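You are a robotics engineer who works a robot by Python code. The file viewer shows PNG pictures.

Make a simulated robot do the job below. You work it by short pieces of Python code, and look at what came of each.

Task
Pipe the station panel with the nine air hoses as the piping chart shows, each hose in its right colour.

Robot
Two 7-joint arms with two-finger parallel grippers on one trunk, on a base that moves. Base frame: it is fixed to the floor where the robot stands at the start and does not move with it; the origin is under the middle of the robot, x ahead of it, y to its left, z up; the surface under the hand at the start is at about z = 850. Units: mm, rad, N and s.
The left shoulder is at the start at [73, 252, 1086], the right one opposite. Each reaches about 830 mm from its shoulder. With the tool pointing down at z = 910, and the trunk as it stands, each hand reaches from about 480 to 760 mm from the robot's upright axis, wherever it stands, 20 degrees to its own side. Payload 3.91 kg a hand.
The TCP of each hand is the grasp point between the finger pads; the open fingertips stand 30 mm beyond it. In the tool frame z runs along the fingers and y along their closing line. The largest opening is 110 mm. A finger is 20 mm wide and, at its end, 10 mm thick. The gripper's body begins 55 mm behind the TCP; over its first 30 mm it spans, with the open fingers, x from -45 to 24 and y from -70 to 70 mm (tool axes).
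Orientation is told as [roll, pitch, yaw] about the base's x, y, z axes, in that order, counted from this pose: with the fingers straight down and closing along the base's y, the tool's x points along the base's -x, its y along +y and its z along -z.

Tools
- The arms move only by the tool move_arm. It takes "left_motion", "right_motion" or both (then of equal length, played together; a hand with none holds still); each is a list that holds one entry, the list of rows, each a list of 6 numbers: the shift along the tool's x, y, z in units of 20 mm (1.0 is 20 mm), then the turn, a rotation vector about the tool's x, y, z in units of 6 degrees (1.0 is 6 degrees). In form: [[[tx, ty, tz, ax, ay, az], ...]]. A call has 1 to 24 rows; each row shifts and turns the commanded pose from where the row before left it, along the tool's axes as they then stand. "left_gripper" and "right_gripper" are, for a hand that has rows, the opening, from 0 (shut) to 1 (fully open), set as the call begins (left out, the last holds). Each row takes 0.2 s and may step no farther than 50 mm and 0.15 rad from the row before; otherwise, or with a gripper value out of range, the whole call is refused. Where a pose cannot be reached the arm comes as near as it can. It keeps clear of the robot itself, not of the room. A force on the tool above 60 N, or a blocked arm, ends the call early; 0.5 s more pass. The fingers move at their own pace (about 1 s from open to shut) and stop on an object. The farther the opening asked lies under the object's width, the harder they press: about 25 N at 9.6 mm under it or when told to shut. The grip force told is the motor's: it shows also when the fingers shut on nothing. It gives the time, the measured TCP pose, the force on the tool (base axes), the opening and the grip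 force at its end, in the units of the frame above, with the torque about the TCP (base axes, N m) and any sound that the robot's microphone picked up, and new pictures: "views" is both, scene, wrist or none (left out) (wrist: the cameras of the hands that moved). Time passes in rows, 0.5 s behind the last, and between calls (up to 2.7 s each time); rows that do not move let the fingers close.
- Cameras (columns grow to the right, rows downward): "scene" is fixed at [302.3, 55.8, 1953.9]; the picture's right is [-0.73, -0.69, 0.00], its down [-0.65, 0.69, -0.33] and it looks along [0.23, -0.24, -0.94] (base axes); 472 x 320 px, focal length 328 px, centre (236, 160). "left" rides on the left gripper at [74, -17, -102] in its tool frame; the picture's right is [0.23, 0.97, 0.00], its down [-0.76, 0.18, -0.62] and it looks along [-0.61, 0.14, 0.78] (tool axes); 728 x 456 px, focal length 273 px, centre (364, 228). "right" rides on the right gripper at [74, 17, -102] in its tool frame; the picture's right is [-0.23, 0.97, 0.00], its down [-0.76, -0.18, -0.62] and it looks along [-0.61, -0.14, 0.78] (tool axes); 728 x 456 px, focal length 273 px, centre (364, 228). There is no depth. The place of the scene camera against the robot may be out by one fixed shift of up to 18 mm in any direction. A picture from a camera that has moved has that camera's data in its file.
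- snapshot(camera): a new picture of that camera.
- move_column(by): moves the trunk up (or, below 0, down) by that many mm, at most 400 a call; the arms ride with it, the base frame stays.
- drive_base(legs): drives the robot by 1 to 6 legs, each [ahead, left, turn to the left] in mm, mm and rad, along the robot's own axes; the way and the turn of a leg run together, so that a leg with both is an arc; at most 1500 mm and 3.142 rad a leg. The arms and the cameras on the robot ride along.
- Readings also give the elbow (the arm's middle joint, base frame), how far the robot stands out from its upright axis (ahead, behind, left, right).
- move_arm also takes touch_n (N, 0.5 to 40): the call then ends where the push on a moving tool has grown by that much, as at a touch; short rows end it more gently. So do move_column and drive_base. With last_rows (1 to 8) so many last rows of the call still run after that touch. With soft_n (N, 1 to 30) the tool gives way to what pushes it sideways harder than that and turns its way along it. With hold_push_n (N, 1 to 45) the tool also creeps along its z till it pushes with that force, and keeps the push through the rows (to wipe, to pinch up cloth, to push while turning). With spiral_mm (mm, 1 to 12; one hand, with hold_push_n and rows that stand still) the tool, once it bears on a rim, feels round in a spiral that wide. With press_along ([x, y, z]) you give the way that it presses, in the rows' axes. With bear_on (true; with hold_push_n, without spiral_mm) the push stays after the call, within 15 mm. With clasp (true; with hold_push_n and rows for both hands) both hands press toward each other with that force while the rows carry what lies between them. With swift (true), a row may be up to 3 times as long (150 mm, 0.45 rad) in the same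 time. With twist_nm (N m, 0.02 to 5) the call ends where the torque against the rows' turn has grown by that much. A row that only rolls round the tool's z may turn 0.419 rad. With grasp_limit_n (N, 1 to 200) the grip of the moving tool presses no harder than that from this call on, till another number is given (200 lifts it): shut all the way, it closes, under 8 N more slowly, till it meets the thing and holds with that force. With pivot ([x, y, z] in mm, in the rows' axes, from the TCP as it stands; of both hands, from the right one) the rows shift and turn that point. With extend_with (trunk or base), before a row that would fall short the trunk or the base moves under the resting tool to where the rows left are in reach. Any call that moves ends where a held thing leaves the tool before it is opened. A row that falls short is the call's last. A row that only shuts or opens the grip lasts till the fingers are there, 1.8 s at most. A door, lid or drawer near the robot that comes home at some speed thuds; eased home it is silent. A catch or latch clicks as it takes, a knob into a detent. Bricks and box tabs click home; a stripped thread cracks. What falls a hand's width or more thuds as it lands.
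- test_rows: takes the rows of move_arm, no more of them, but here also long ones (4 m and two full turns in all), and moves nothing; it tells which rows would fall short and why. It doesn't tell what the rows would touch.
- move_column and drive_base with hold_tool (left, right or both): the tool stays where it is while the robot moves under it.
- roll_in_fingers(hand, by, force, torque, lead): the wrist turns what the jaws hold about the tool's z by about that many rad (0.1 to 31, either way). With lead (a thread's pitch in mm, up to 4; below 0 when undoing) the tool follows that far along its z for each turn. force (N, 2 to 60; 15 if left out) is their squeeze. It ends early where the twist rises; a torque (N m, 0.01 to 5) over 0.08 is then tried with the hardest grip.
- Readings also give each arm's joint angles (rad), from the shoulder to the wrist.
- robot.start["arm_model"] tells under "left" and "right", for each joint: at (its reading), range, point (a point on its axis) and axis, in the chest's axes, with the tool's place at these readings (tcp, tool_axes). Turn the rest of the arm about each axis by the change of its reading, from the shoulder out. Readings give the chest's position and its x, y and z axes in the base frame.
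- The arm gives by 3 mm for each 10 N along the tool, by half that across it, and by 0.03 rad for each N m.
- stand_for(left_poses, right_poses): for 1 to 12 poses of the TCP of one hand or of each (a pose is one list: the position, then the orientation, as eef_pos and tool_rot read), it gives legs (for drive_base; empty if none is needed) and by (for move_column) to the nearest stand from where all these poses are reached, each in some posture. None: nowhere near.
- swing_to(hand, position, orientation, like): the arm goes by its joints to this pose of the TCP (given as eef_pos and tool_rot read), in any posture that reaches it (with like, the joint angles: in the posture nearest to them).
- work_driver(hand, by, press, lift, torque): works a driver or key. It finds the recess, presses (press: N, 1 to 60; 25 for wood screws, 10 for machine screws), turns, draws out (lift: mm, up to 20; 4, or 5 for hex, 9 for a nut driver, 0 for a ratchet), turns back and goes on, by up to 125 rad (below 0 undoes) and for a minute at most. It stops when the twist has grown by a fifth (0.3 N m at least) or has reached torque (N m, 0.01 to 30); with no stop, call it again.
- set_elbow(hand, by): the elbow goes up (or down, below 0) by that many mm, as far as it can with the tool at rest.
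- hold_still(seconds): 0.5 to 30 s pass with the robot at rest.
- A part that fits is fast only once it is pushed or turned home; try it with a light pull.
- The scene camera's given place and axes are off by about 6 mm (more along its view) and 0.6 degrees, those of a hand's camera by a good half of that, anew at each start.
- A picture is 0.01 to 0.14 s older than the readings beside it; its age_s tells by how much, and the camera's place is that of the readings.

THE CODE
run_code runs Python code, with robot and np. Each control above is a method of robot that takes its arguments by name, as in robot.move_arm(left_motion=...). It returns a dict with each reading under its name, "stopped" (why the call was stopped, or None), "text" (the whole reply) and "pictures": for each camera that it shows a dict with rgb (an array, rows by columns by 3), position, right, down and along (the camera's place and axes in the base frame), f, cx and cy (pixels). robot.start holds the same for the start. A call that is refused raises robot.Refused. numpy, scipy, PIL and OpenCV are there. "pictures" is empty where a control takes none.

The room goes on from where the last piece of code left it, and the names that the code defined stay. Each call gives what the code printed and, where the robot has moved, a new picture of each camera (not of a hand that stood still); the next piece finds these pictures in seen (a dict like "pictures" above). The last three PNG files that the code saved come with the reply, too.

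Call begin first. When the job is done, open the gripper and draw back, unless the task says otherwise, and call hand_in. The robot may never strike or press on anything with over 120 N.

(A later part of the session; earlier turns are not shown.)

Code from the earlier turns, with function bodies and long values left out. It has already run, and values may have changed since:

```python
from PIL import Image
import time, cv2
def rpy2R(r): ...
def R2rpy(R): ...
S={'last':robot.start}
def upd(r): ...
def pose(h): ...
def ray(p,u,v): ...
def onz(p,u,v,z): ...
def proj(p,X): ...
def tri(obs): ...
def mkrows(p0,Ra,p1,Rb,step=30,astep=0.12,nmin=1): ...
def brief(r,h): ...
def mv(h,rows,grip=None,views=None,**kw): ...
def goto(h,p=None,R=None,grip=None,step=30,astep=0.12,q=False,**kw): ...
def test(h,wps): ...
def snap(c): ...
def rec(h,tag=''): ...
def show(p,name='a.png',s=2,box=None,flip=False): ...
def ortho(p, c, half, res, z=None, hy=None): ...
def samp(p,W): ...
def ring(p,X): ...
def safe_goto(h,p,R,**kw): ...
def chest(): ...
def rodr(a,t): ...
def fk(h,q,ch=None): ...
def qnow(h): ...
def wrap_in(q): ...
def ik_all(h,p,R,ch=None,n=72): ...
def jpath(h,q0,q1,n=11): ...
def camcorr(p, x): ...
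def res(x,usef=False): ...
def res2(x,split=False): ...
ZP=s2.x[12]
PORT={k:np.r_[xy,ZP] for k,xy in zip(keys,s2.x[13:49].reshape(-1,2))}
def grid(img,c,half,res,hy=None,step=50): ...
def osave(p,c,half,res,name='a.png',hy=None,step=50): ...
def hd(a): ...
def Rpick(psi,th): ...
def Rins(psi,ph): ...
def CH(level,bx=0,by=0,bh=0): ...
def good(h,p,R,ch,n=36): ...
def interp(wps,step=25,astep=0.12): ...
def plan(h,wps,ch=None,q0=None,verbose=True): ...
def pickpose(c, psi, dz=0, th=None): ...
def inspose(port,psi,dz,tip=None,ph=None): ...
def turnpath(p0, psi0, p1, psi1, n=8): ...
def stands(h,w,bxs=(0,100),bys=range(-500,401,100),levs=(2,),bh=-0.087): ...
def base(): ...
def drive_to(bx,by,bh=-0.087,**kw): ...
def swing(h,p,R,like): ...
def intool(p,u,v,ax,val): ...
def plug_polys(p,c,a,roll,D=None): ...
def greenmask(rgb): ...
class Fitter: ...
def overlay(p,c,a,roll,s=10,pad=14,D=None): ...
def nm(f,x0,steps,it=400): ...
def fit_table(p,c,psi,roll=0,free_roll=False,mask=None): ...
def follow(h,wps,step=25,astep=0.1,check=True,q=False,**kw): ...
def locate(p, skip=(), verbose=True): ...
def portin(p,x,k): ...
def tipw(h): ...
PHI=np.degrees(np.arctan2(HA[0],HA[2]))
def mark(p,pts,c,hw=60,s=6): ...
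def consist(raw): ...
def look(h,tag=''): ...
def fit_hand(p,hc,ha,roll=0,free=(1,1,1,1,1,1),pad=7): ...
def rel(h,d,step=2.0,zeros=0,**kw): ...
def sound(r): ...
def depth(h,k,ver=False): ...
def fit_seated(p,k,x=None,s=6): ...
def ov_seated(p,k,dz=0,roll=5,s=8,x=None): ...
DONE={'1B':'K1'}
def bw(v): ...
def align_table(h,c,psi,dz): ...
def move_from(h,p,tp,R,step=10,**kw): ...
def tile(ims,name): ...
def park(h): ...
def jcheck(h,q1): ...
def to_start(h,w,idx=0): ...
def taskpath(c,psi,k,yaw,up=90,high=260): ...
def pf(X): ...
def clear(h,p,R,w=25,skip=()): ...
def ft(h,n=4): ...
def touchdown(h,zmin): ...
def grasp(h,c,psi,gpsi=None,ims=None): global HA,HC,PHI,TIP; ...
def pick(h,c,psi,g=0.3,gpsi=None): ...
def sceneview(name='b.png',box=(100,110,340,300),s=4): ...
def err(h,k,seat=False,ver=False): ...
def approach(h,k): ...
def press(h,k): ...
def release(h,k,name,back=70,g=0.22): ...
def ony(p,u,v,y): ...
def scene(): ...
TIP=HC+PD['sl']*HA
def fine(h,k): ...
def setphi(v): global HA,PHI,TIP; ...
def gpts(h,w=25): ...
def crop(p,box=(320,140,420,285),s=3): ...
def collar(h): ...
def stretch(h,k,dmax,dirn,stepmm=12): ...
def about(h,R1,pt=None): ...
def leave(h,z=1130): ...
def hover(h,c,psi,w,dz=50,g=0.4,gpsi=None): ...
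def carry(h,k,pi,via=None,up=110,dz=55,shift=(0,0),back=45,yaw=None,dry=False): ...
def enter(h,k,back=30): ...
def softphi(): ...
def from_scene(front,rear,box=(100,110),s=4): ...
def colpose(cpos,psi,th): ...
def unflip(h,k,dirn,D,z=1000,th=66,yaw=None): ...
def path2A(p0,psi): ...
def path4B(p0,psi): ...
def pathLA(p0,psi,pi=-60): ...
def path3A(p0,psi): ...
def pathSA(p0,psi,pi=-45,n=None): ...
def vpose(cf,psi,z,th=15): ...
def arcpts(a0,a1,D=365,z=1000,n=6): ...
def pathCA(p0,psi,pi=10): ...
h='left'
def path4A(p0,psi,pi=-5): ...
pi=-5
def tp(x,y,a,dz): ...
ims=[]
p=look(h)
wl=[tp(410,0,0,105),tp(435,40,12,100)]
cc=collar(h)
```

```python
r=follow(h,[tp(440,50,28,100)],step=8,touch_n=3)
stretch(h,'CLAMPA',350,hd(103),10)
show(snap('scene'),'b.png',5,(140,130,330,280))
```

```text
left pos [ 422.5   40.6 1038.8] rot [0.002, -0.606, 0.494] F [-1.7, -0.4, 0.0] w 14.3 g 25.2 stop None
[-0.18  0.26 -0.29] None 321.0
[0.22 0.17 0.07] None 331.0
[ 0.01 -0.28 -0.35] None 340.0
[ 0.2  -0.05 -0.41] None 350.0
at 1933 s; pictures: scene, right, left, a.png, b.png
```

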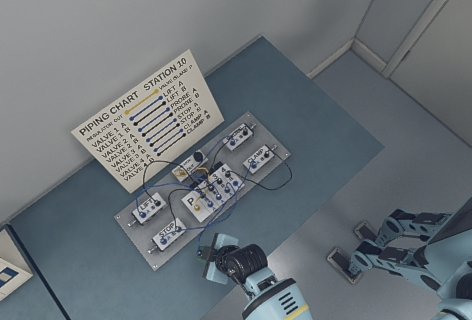

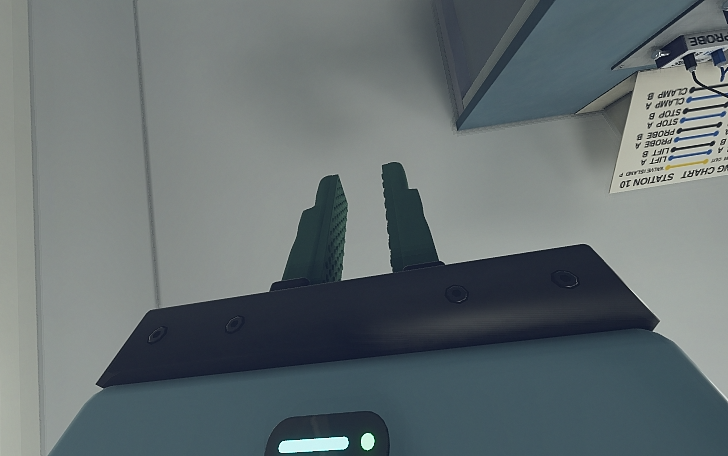

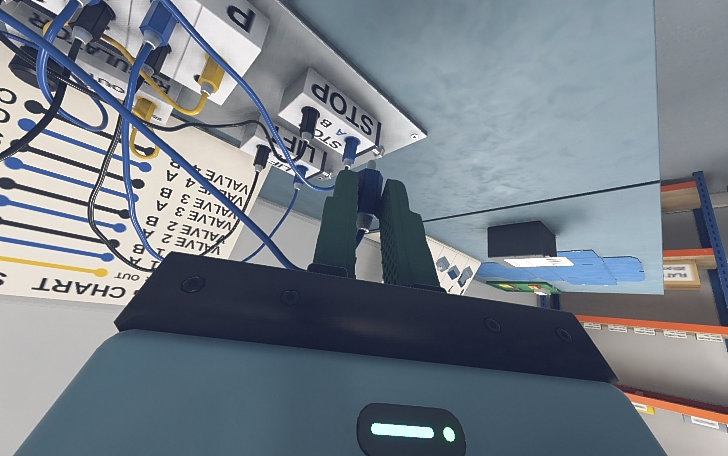

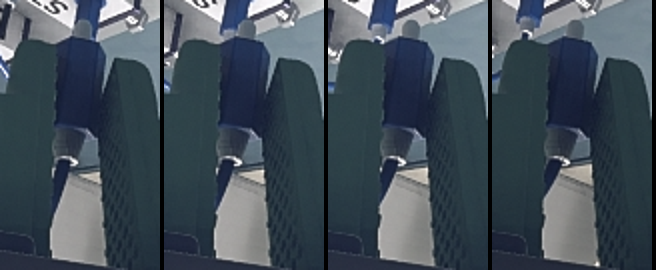

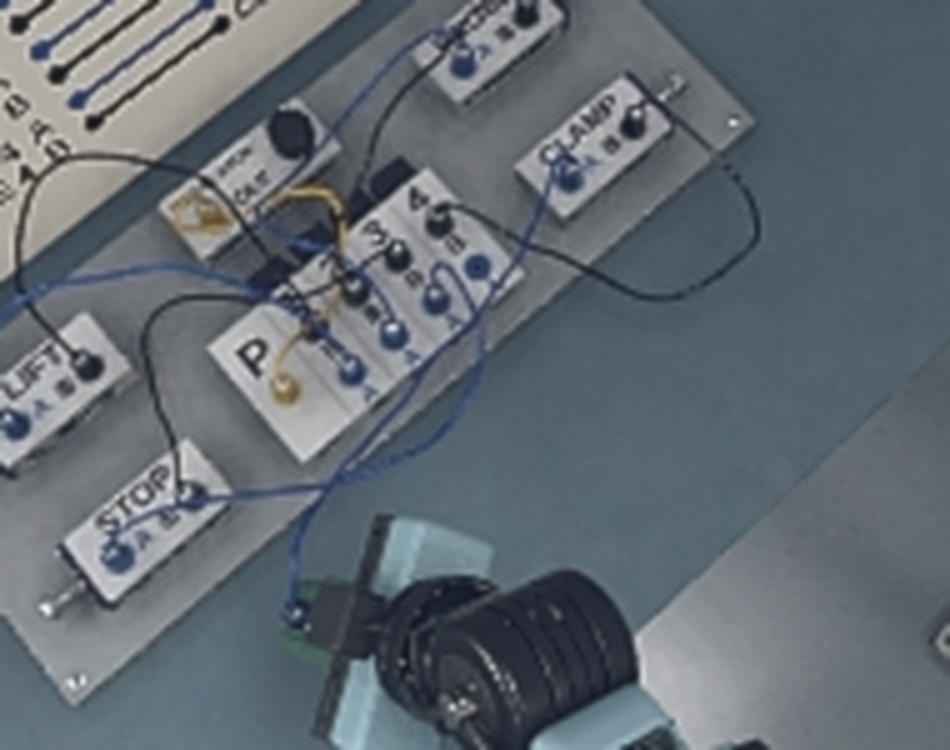

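```python
ims=[]
for wp in (tp(440,30,-5,100),tp(450,-40,-15,95),tp(465,-100,-15,90)):
    r=follow(h,[wp],step=12,touch_n=3)
    ims.append(look(h)['rgb'][::-1,::-1][130:456,250:650])
    if r is None or r['stopped']:break
tile(ims,'a.png')
show(snap('scene'),'b.png',5,(160,110,350,260))
```

```text
left pos [ 420.8   32.  1037.1] rot [0.002, -0.607, -0.085] F [-0.6, -0.6, 0.6] w 14.3 g 25.3 stop None
left pos [ 429.2  -34.7 1030.8] rot [-0.004, -0.604, -0.263] F [0.2, 0.1, 0.5] w 14.3 g 25.0 stop None
left pos [ 445.7  -95.3 1028.4] rot [-0.004, -0.604, -0.262] F [0.4, 0.7, -0.6] w 14.3 g 24.6 stop None
at 1943 s; pictures: scene, left, a.png, b.png
```

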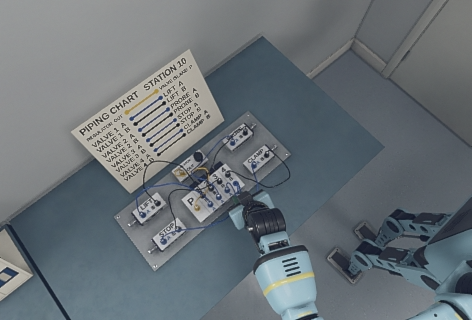

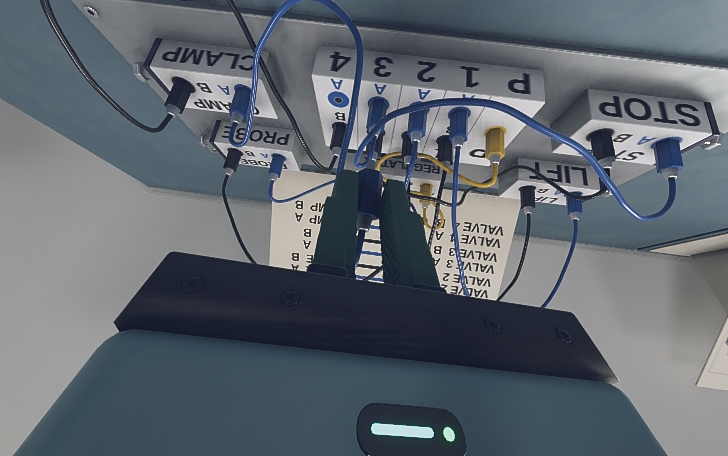

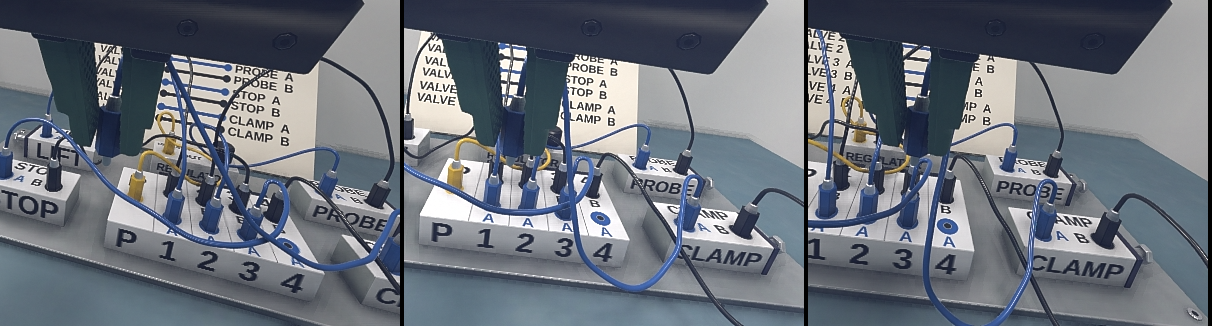

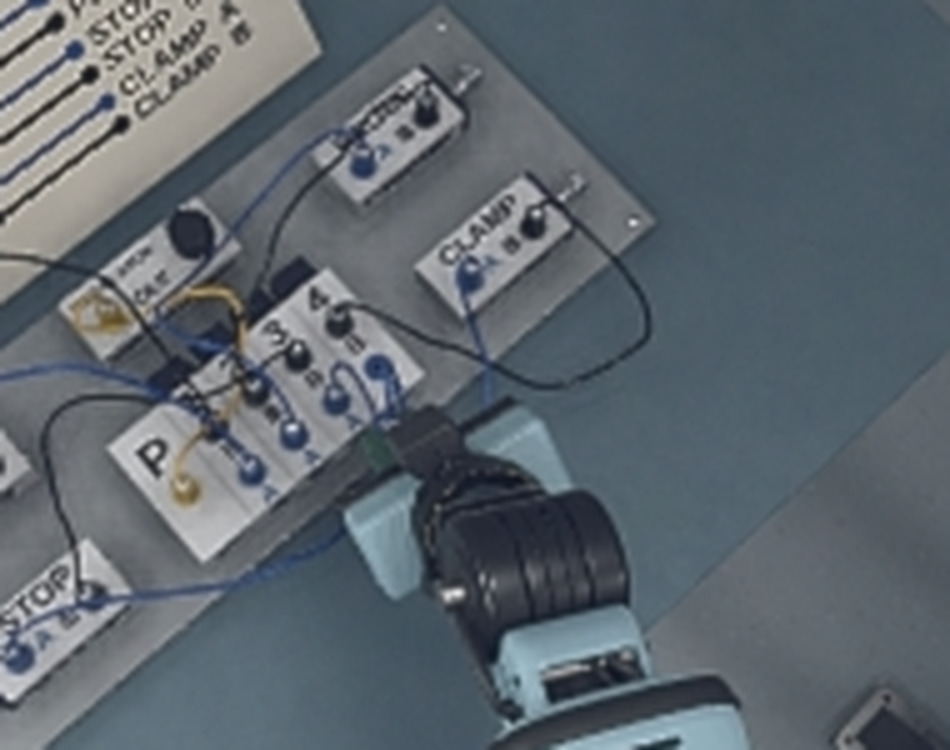

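```python
pi=22;S['pi']=pi
for a in (15,22,30):print(a,clear(h,*inspose(PORT['4A'],a,-9.4,TIP,PHI),21))
ims=[]
for wp in (inspose(PORT['4A']-hd(pi)*10,pi,95,TIP,PHI),inspose(PORT['4A']-hd(pi)*8,pi,65,TIP,PHI),inspose(PORT['4A']-hd(pi)*6,pi,40,TIP,PHI)):
    r=follow(h,[wp],step=10,touch_n=3)
    ims.append(look(h)['rgb'][::-1,::-1][130:456,170:560])
    if r is None or r['stopped']:break
tile(ims,'a.png')
show(snap('scene'),'b.png',5,(160,110,350,260))
```

```text
15 {'finger': (4.7, 'island'), 'body': (51.8, 'plugCLAMPA'), 'cam': (93.5, 'table')}
22 {'finger': (4.7, 'island'), 'body': (45.8, 'plugCLAMPA'), 'cam': (93.5, 'table')}
30 {'finger': (4.7, 'island'), 'body': (38.5, 'plugCLAMPA'), 'cam': (91.3, 'plugCLAMPA')}
left pos [ 492.1 -154.9 1032.9] rot [0.0, -0.613, 0.389] F [-0.7, 0.2, -0.5] w 14.3 g 25.4 stop None
left pos [ 495.6 -155.8 1001.1] rot [-0.001, -0.608, 0.382] F [-0.6, -0.1, -0.5] w 14.3 g 24.8 stop None
left pos [ 496.1 -153.2  977.7] rot [-0.003, -0.608, 0.382] F [-0.8, -0.1, -0.5] w 14.3 g 25.0 stop None
at 1951 s; pictures: scene, left, a.png, b.png
```

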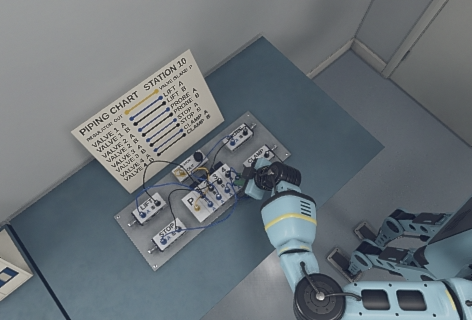

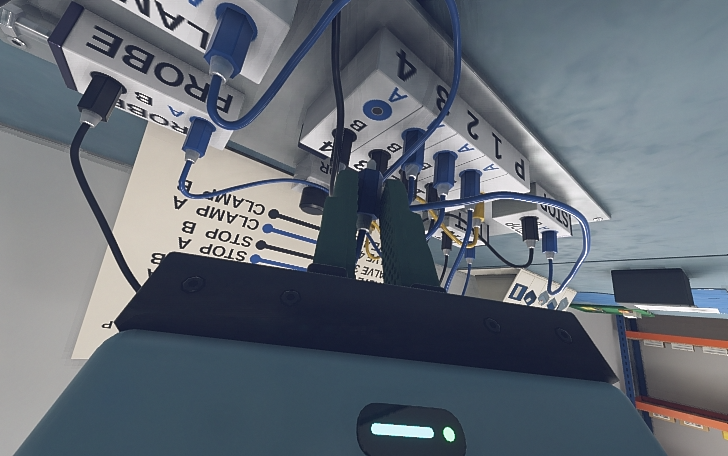

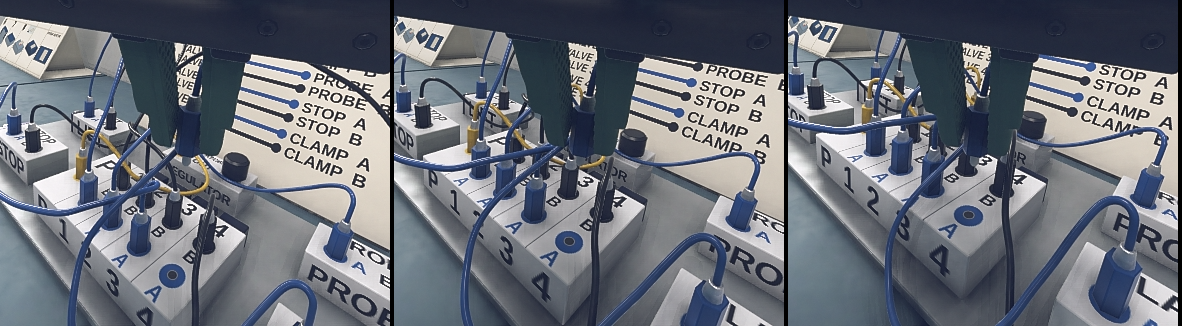

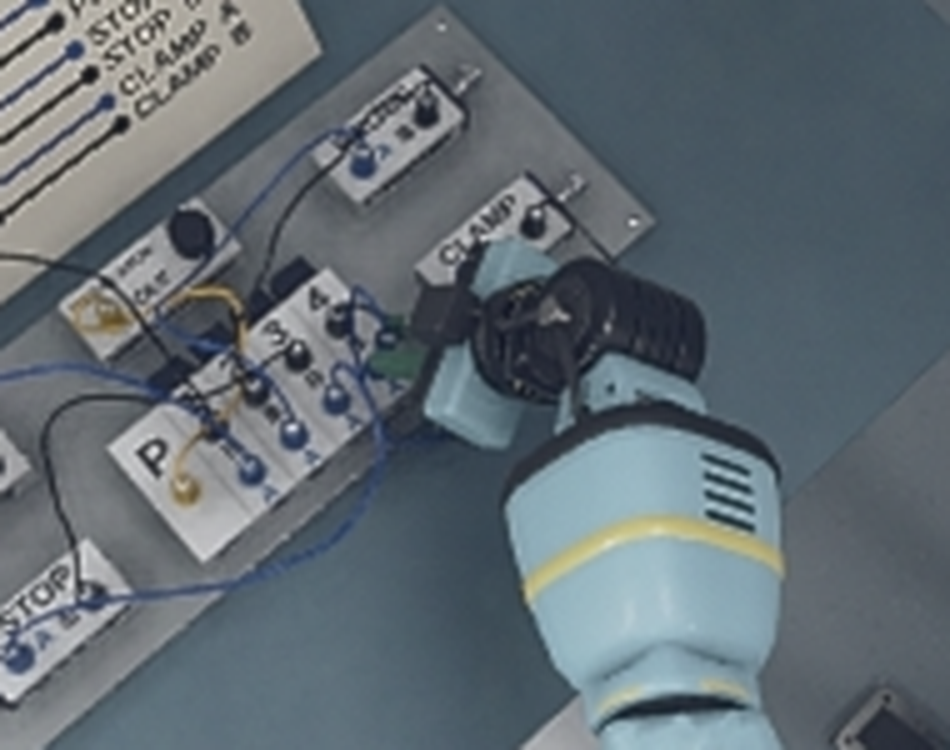

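```python
r=follow(h,[inspose(PORT['4A']-hd(pi)*3,pi,24,TIP,PHI)],step=6,touch_n=4)
ok=approach(h,'4A');print(ok,S['last'][h+'_ft_force'])
p=look(h);show(p,'b.png',5,(290,70,470,230),True)
```

```text
left pos [ 497.8 -152.4  960.6] rot [0.008, -0.605, 0.385] F [0.5, -0.3, -0.4] w 14.3 g 24.9 stop None
rings ['4A'] d [-0.3  -0.4  -0.15] rot [0.0001, -0.0001, 0.0] rms 0.0
rings ['4A'] d [-1.58 -0.35 -0.49] rot [0.0002, -0.0003, -0.0] rms 0.0
d [-0.22  0.28 14.52]
rings ['4A'] d [-1.23 -0.27 -0.44] rot [0.0001, -0.0003, -0.0] rms 0.0
d [-0.62 -0.79  5.25]
d [1.   0.77 4.96]
d [-0.41 -0.24  5.38]
True [0.1, 0.2, -0.1]
at 1958 s; pictures: scene, left, a.png, b.png
```

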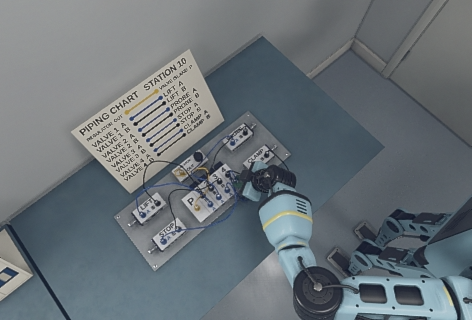

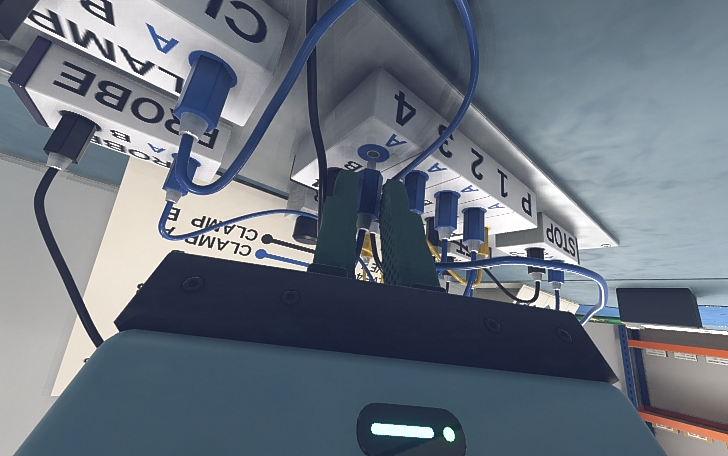

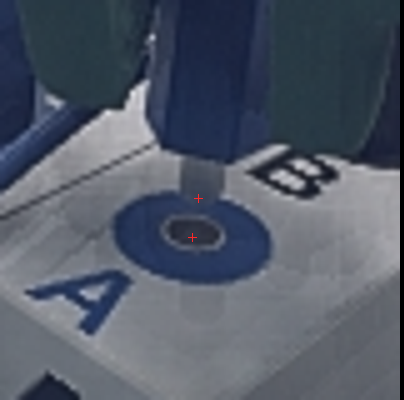

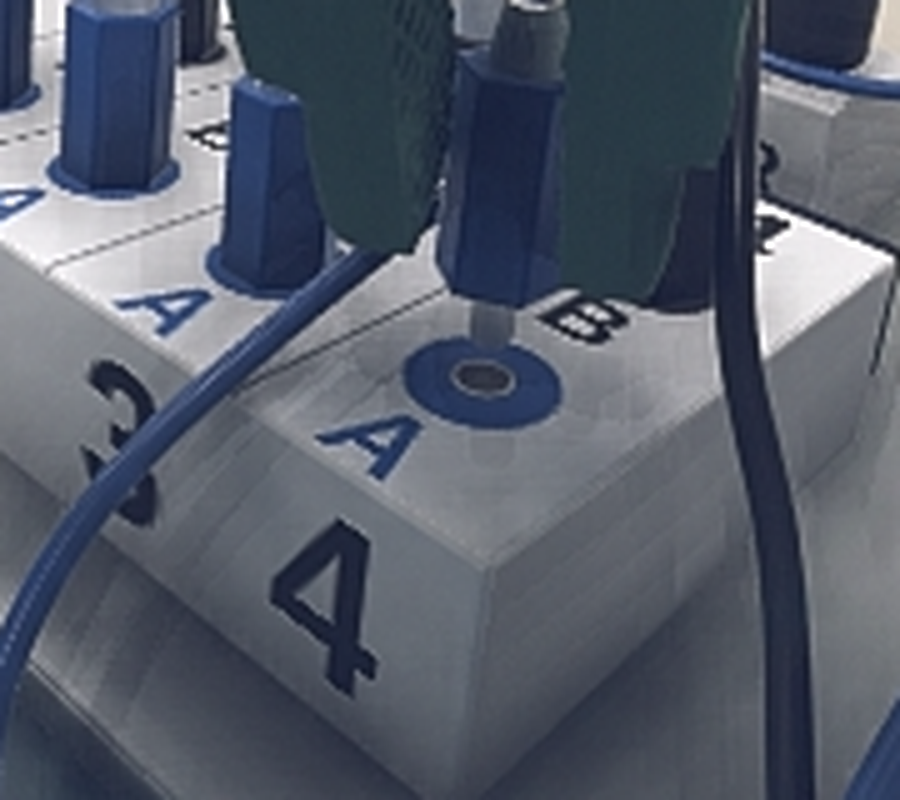

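```python
ok=press(h,'4A');print(ok)
p=look(h);show(p,'b.png',5,(290,70,470,230),True)
```

```text
no rings
dz -10.4 F [1.68 1.85 4.84] d [-0.9   0.31 -2.41] [] 
no rings
dz -8 F [0.21 1.86 8.52] d [-0.37  0.92 -9.18] ['heard: snap'] 
no rings
dz -3 F [-0.23  2.03 12.71] d [  0.11   0.57 -10.42] [] 
no rings
dz -3 F [-1.35  2.74 17.23] d [-0.55  0.62 -9.93] [] 
True
at 1969 s; pictures: scene, left, a.png, b.png
```

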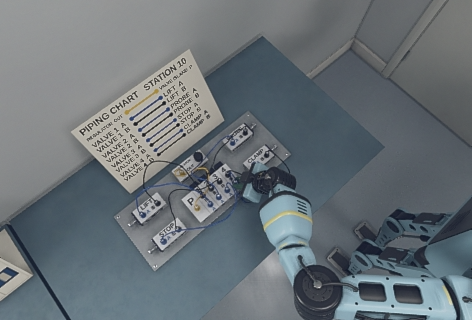

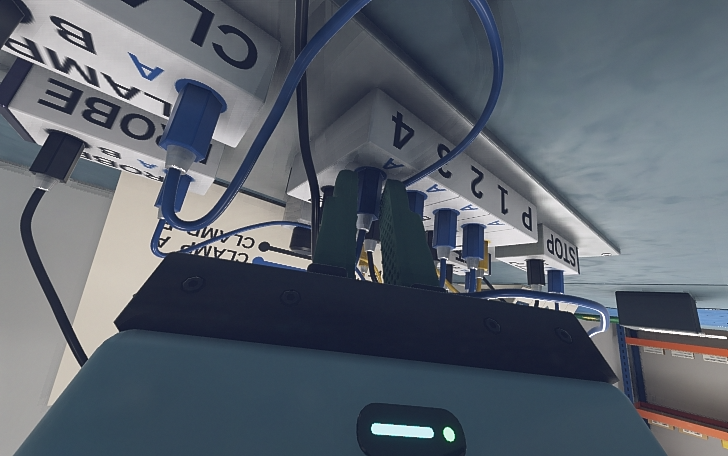

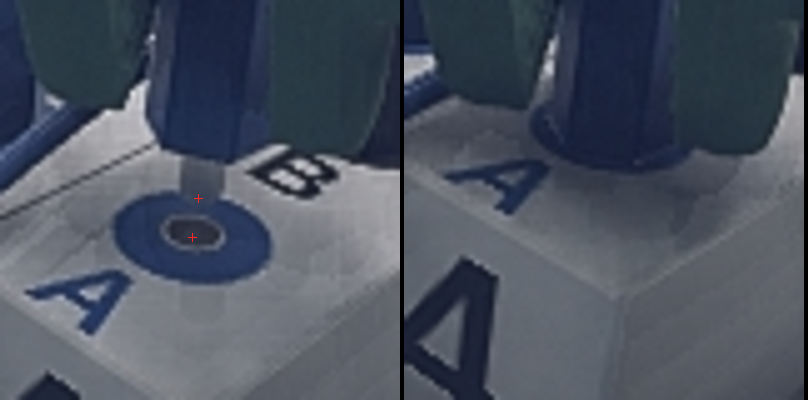

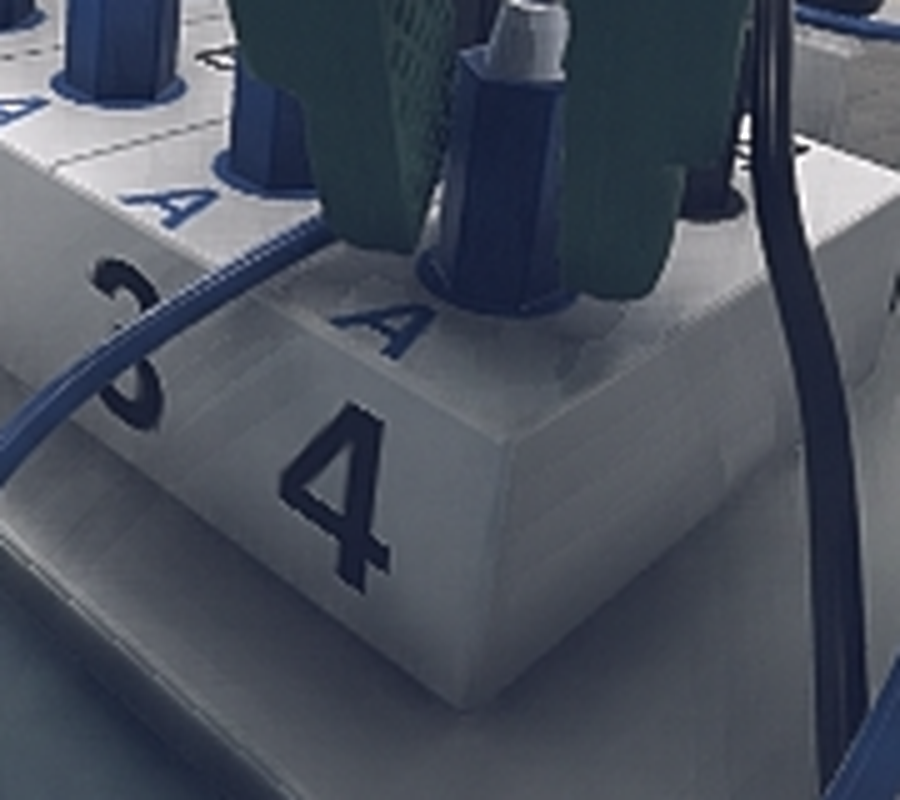

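```python
release(h,'4A','B4',g=0.19)
p=look(h);show(p,'b.png',4,(230,30,530,240),True)
print(DONE)
```

```text
no rings
unloaded [1.84 1.05 1.41] [-0.03  0.43 -9.23]
left pos [ 464.4 -166.4  984.4] rot [-0.003, -0.608, 0.385] F [0.2, 0.3, 0.6] w 20.8 g 0.0 stop None
no rings
{'1B': 'K1', 'LIFTB': 'K1', 'P': 'Y', 'OUT': 'Y', 'PROBEB': 'K3', '2B': 'K3', '3B': 'K2', 'STOPB': 'K2', 'PROBEA': 'B2', '2A': 'B2', 'CLAMPB': 'K4', '4B': 'K4', '1A': 'B1', 'LIFTA': 'B1', '3A': 'B3', 'STOPA': 'B3', 'CLAMPA': 'B4', '4A': 'B4'}
at 1977 s; pictures: scene, left, a.png, b.png
```

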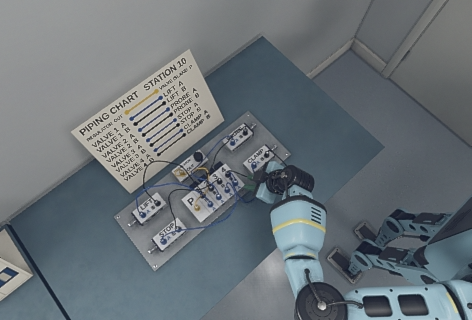

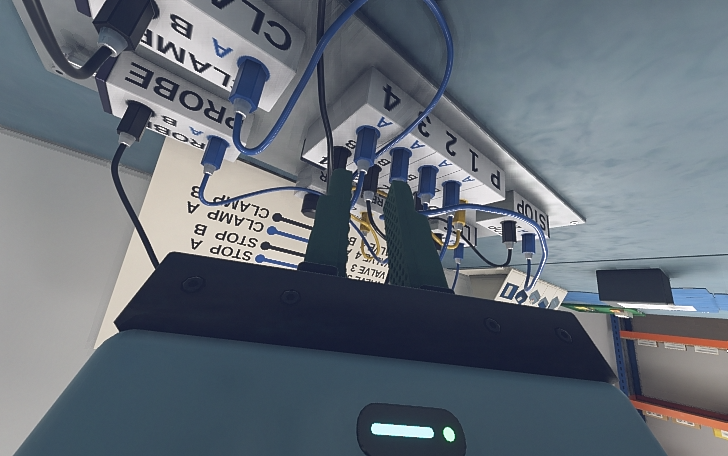

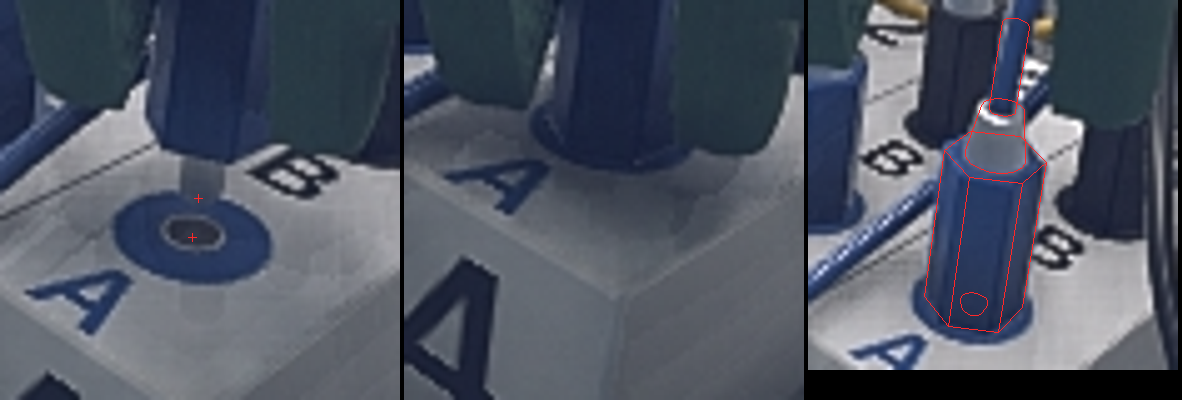

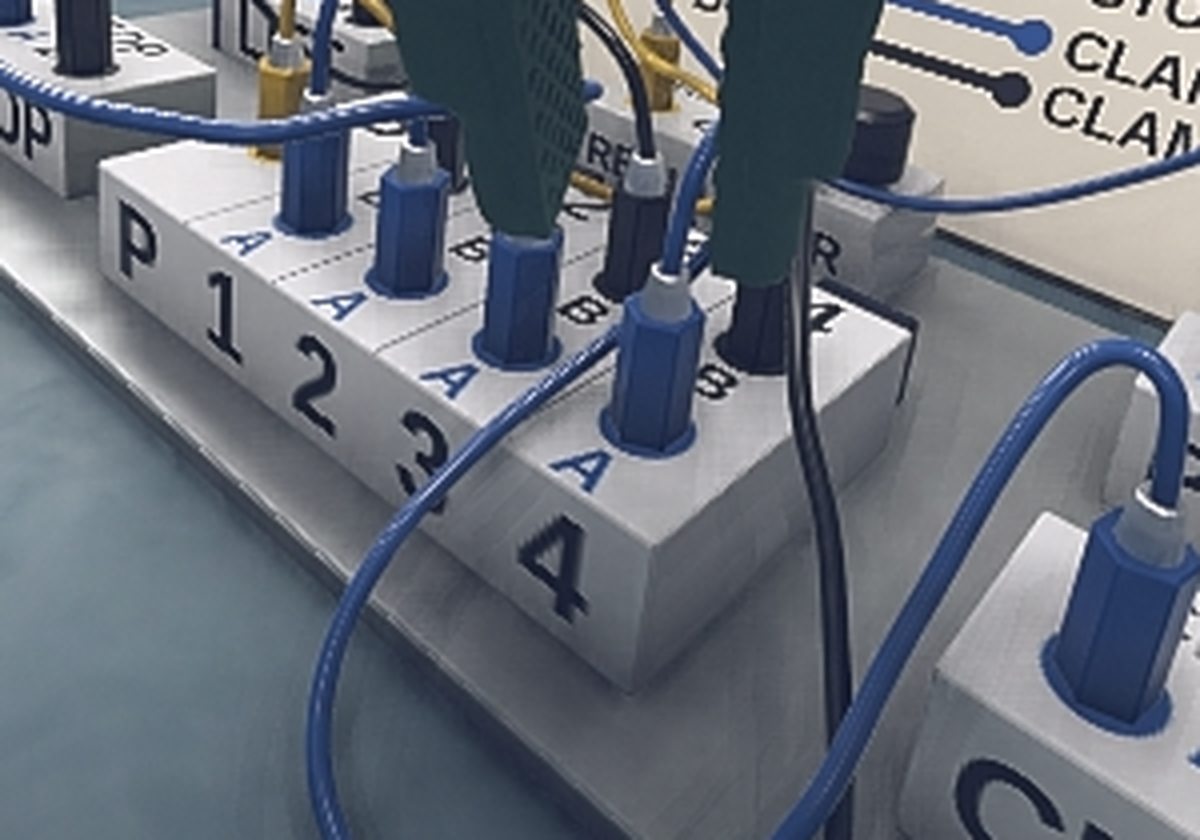

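```python
p_,R_=pose(h)
r=follow(h,[(p_+[-25,-10,55],R_),(p_+[-30,-10,150],R_)],step=20,touch_n=4)
drive_to(-80,-300)
print(pose(h)[0],qnow(h))
# camera looks about 73 deg from vertical at ph=35; tilt the tool back to look down on the panel
def campose(cam,target,psi):
    d=np.array(target,float)-cam;el=np.degrees(np.arctan2(np.linalg.norm(d[:2]),-d[2]))
    R=Rins(psi,el-38);off=np.array([74,-17 if h=='left' else 17,-102.])
    return np.array(cam,float)-R@off,R
wp=campose(np.array([400,-60,1170.]),[600,-60,892],-13);print(wp[0],clear(h,*wp,21))
r=follow(h,[wp],touch_n=4)
p=look(h);show(p,'a.png',2.2,(40,0,690,330),True)
```

```text
left pos [ 435.  -175.5 1134. ] rot [-0.005, -0.605, 0.383] F [-0.4, -0.2, -0.1] w 20.8 g 0.0 stop None
base [-109.2 -303.    -0.1] None
[ 423.6   25.3 1133.4] [ 1.82  1.11 -1.66  1.96  1.05 -1.44  1.36]
[ 471.94  -59.16 1065.15] {'finger': (112.2, 'plug1A'), 'body': (189.8, 'plug1A'), 'cam': (255.1, 'plug2A')}
left pos [ 470.6  -58.9 1074. ] rot [0.006, 0.024, -0.224] F [-0.4, 0.5, 0.1] w 20.8 g 0.1 stop None
at 1993 s; pictures: scene, right, left, a.png
```

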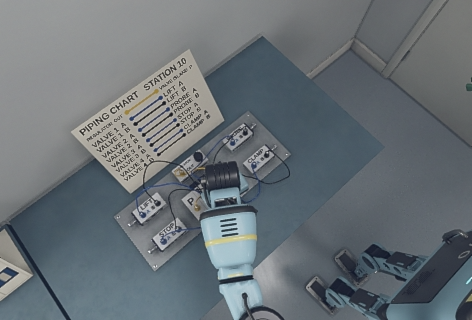

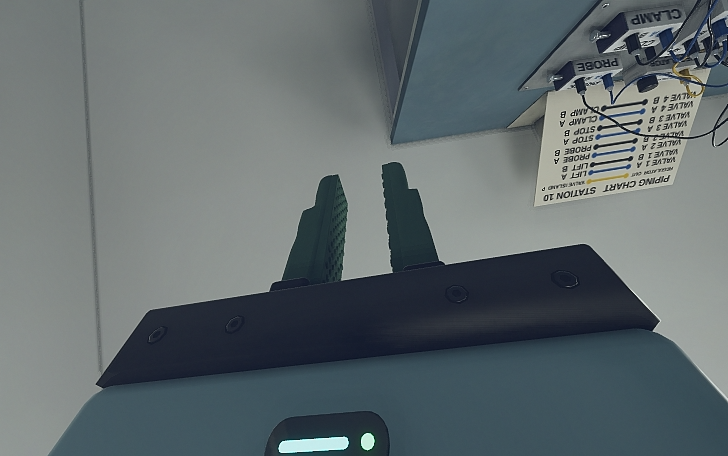

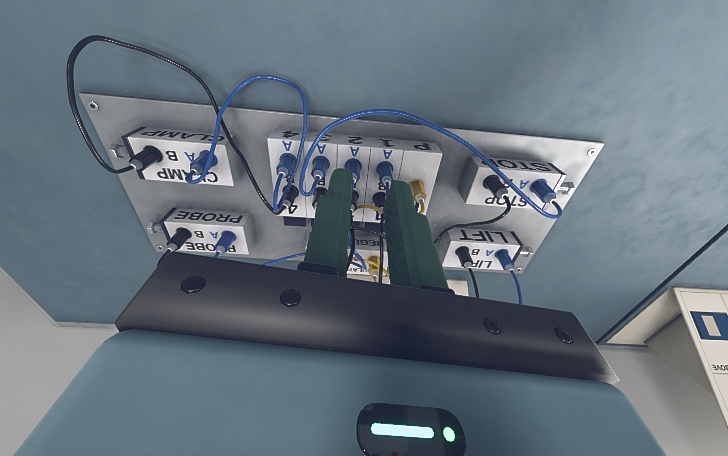

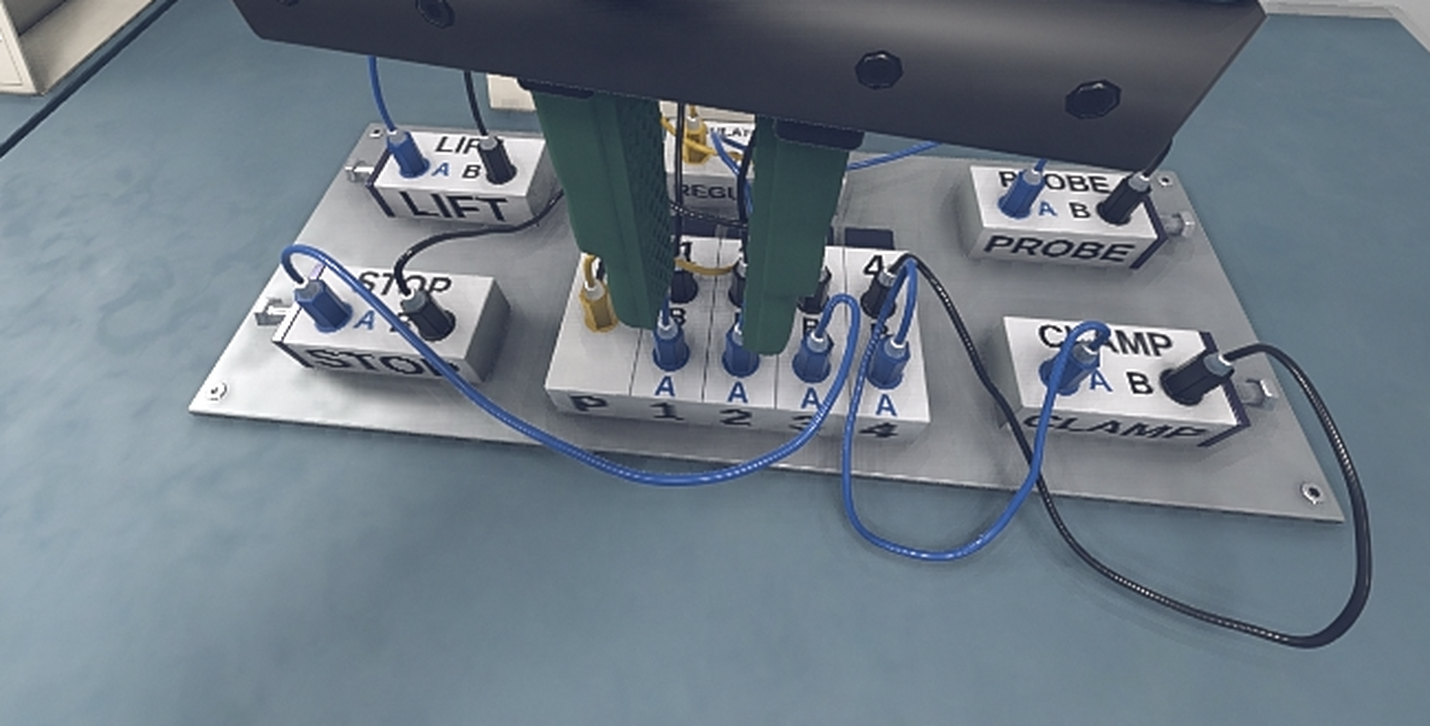

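```python
r=follow(h,[(np.array([440,-60,1110.]),Rins(-13,42))],grip=1.0,touch_n=4)
p=look(h);show(p,'a.png',2.8,(130,0,620,290),True)
r=follow(h,[(np.array([500,-50,1130.]),Rins(-13,28))],touch_n=4)
p=look(h);show(p,'b.png',4.5,(250,20,520,230),True)
```

```text
left pos [ 441.3  -59.9 1110.7] rot [-0.002, -0.733, -0.22] F [0.2, -1.0, -0.2] w 109.9 g 0.2 stop None
left pos [ 499.1  -50.8 1130.1] rot [0.003, -0.49, -0.234] F [-0.7, 0.0, -0.9] w 109.9 g 0.0 stop None
at 1999 s; pictures: scene, left, a.png, b.png
```

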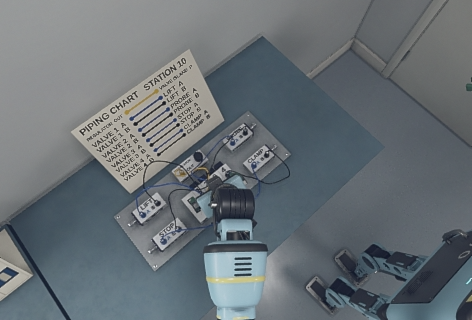

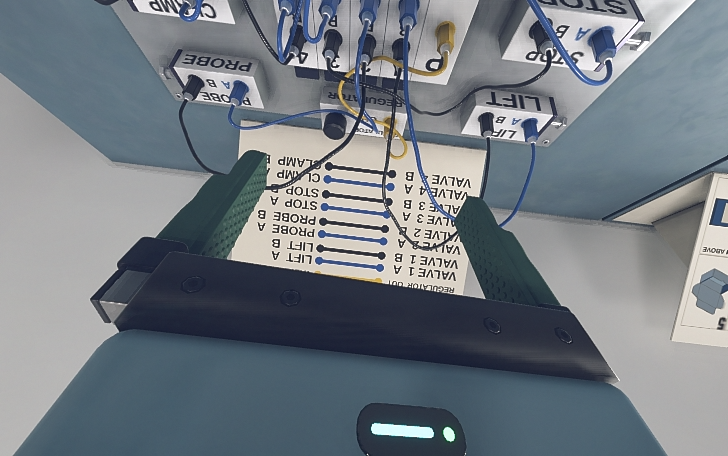

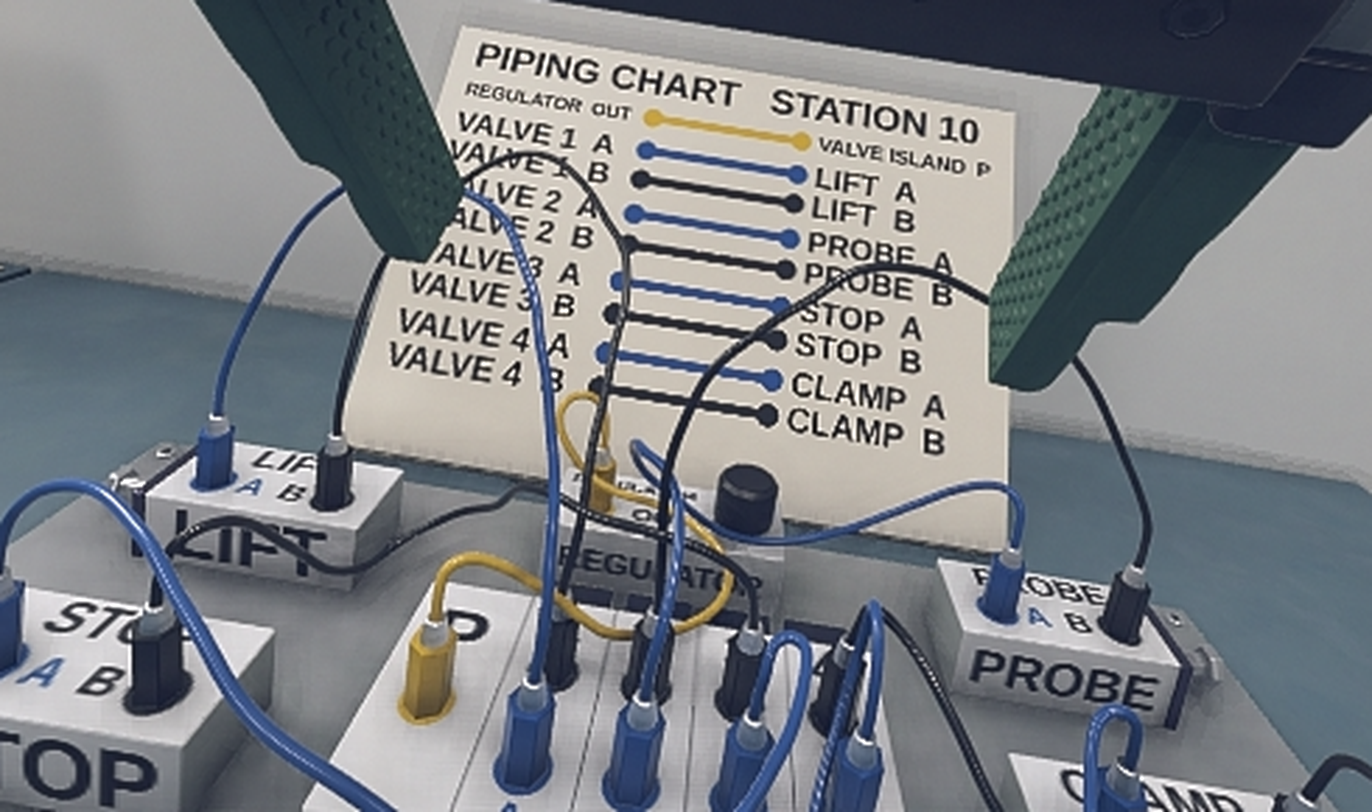

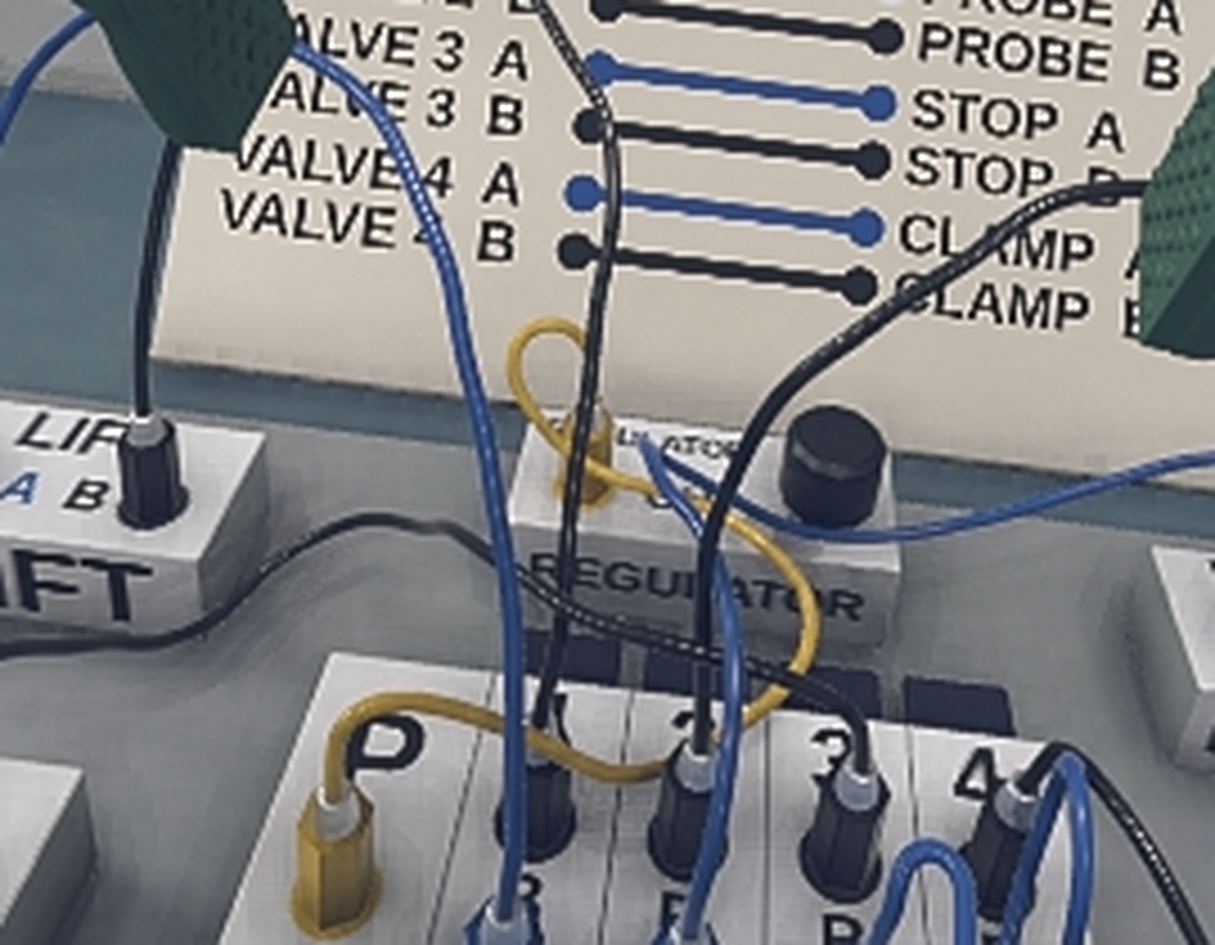

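```python
def crops(p,keys,hw=26,s=6):
    ims=[]
    for k in keys:
        X=PORT[k]+[0,0,14];d=X-p['position'];zc=d@p['along']
        u=p['cx']+p['f']*(d@p['right'])/zc;v=p['cy']+p['f']*(d@p['down'])/zc
        w_=hw*p['f']/zc
        im=Image.fromarray(p['rgb']).transform((300,300),Image.EXTENT,(u-w_,v-w_,u+w_,v+w_),Image.BICUBIC).rotate(180)
        a=np.asarray(im).astype(float);a=(255*(a/255)**0.65).astype('u1').copy()
        cv2.putText(a,k,(5,22),cv2.FONT_HERSHEY_SIMPLEX,0.7,(255,0,0),2);ims.append(a)
    return ims
def grid(ims,name,n=4):
    while len(ims)%n:ims=ims+[np.zeros_like(ims[0])]
    Image.fromarray(np.vstack([np.hstack(ims[i:i+n]) for i in range(0,len(ims),n)])).save(name)
r=follow(h,[(np.array([400,-50,1130.]),Rins(-13,35)),(np.array([410,-70,1030.]),Rins(-13,35))],touch_n=4)
p=look(h);grid(crops(p,['P','1A','2A','3A','4A','CLAMPA','CLAMPB','OUT','1B','2B','3B','4B']),'a.png')
wl=[(np.array([400,100,1100.]),Rins(-40,35)),(np.array([520,270,1080.]),Rins(-65,35)),(np.array([560,250,990.]),Rins(-65,35))]
print([min(clear(h,*x,110).values()) for x in wl]);print([(float(b[0]),)+b[2:] for b in stands(h,[pose(h)]+wl,bxs=(-80,0),bys=range(-300,101,100))[:4]],qnow(h))
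```

```text
left pos [ 408.4  -71.1 1030. ] rot [-0.004, -0.606, -0.226] F [-0.7, 0.0, -0.6] w 109.9 g 0.1 stop None
[(169.3, 'plugSTOPA'), (162.9, 'plugSTOPA'), (69.8, 'plugSTOPA')]
[(0.43, -80, 0, [1.5, 0.2, -1.6, 1.7, 0.8, -1.4, 1.4]), (0.42, -80, -100, [1.5, 0.5, -1.5, 1.9, 0.8, -1.4, 1.3]), (0.15, 0, -200, [0.8, 0.7, -0.8, 2.3, 0.5, -1.7, 0.9]), (0.14, 0, 0, [1.7, 0.2, -1.8, 1.9, 0.9, -1.4, 1.8])] [ 1.59  1.05 -1.7   2.01  0.93 -1.03  1.03]
at 2008 s; pictures: scene, left, a.png
```

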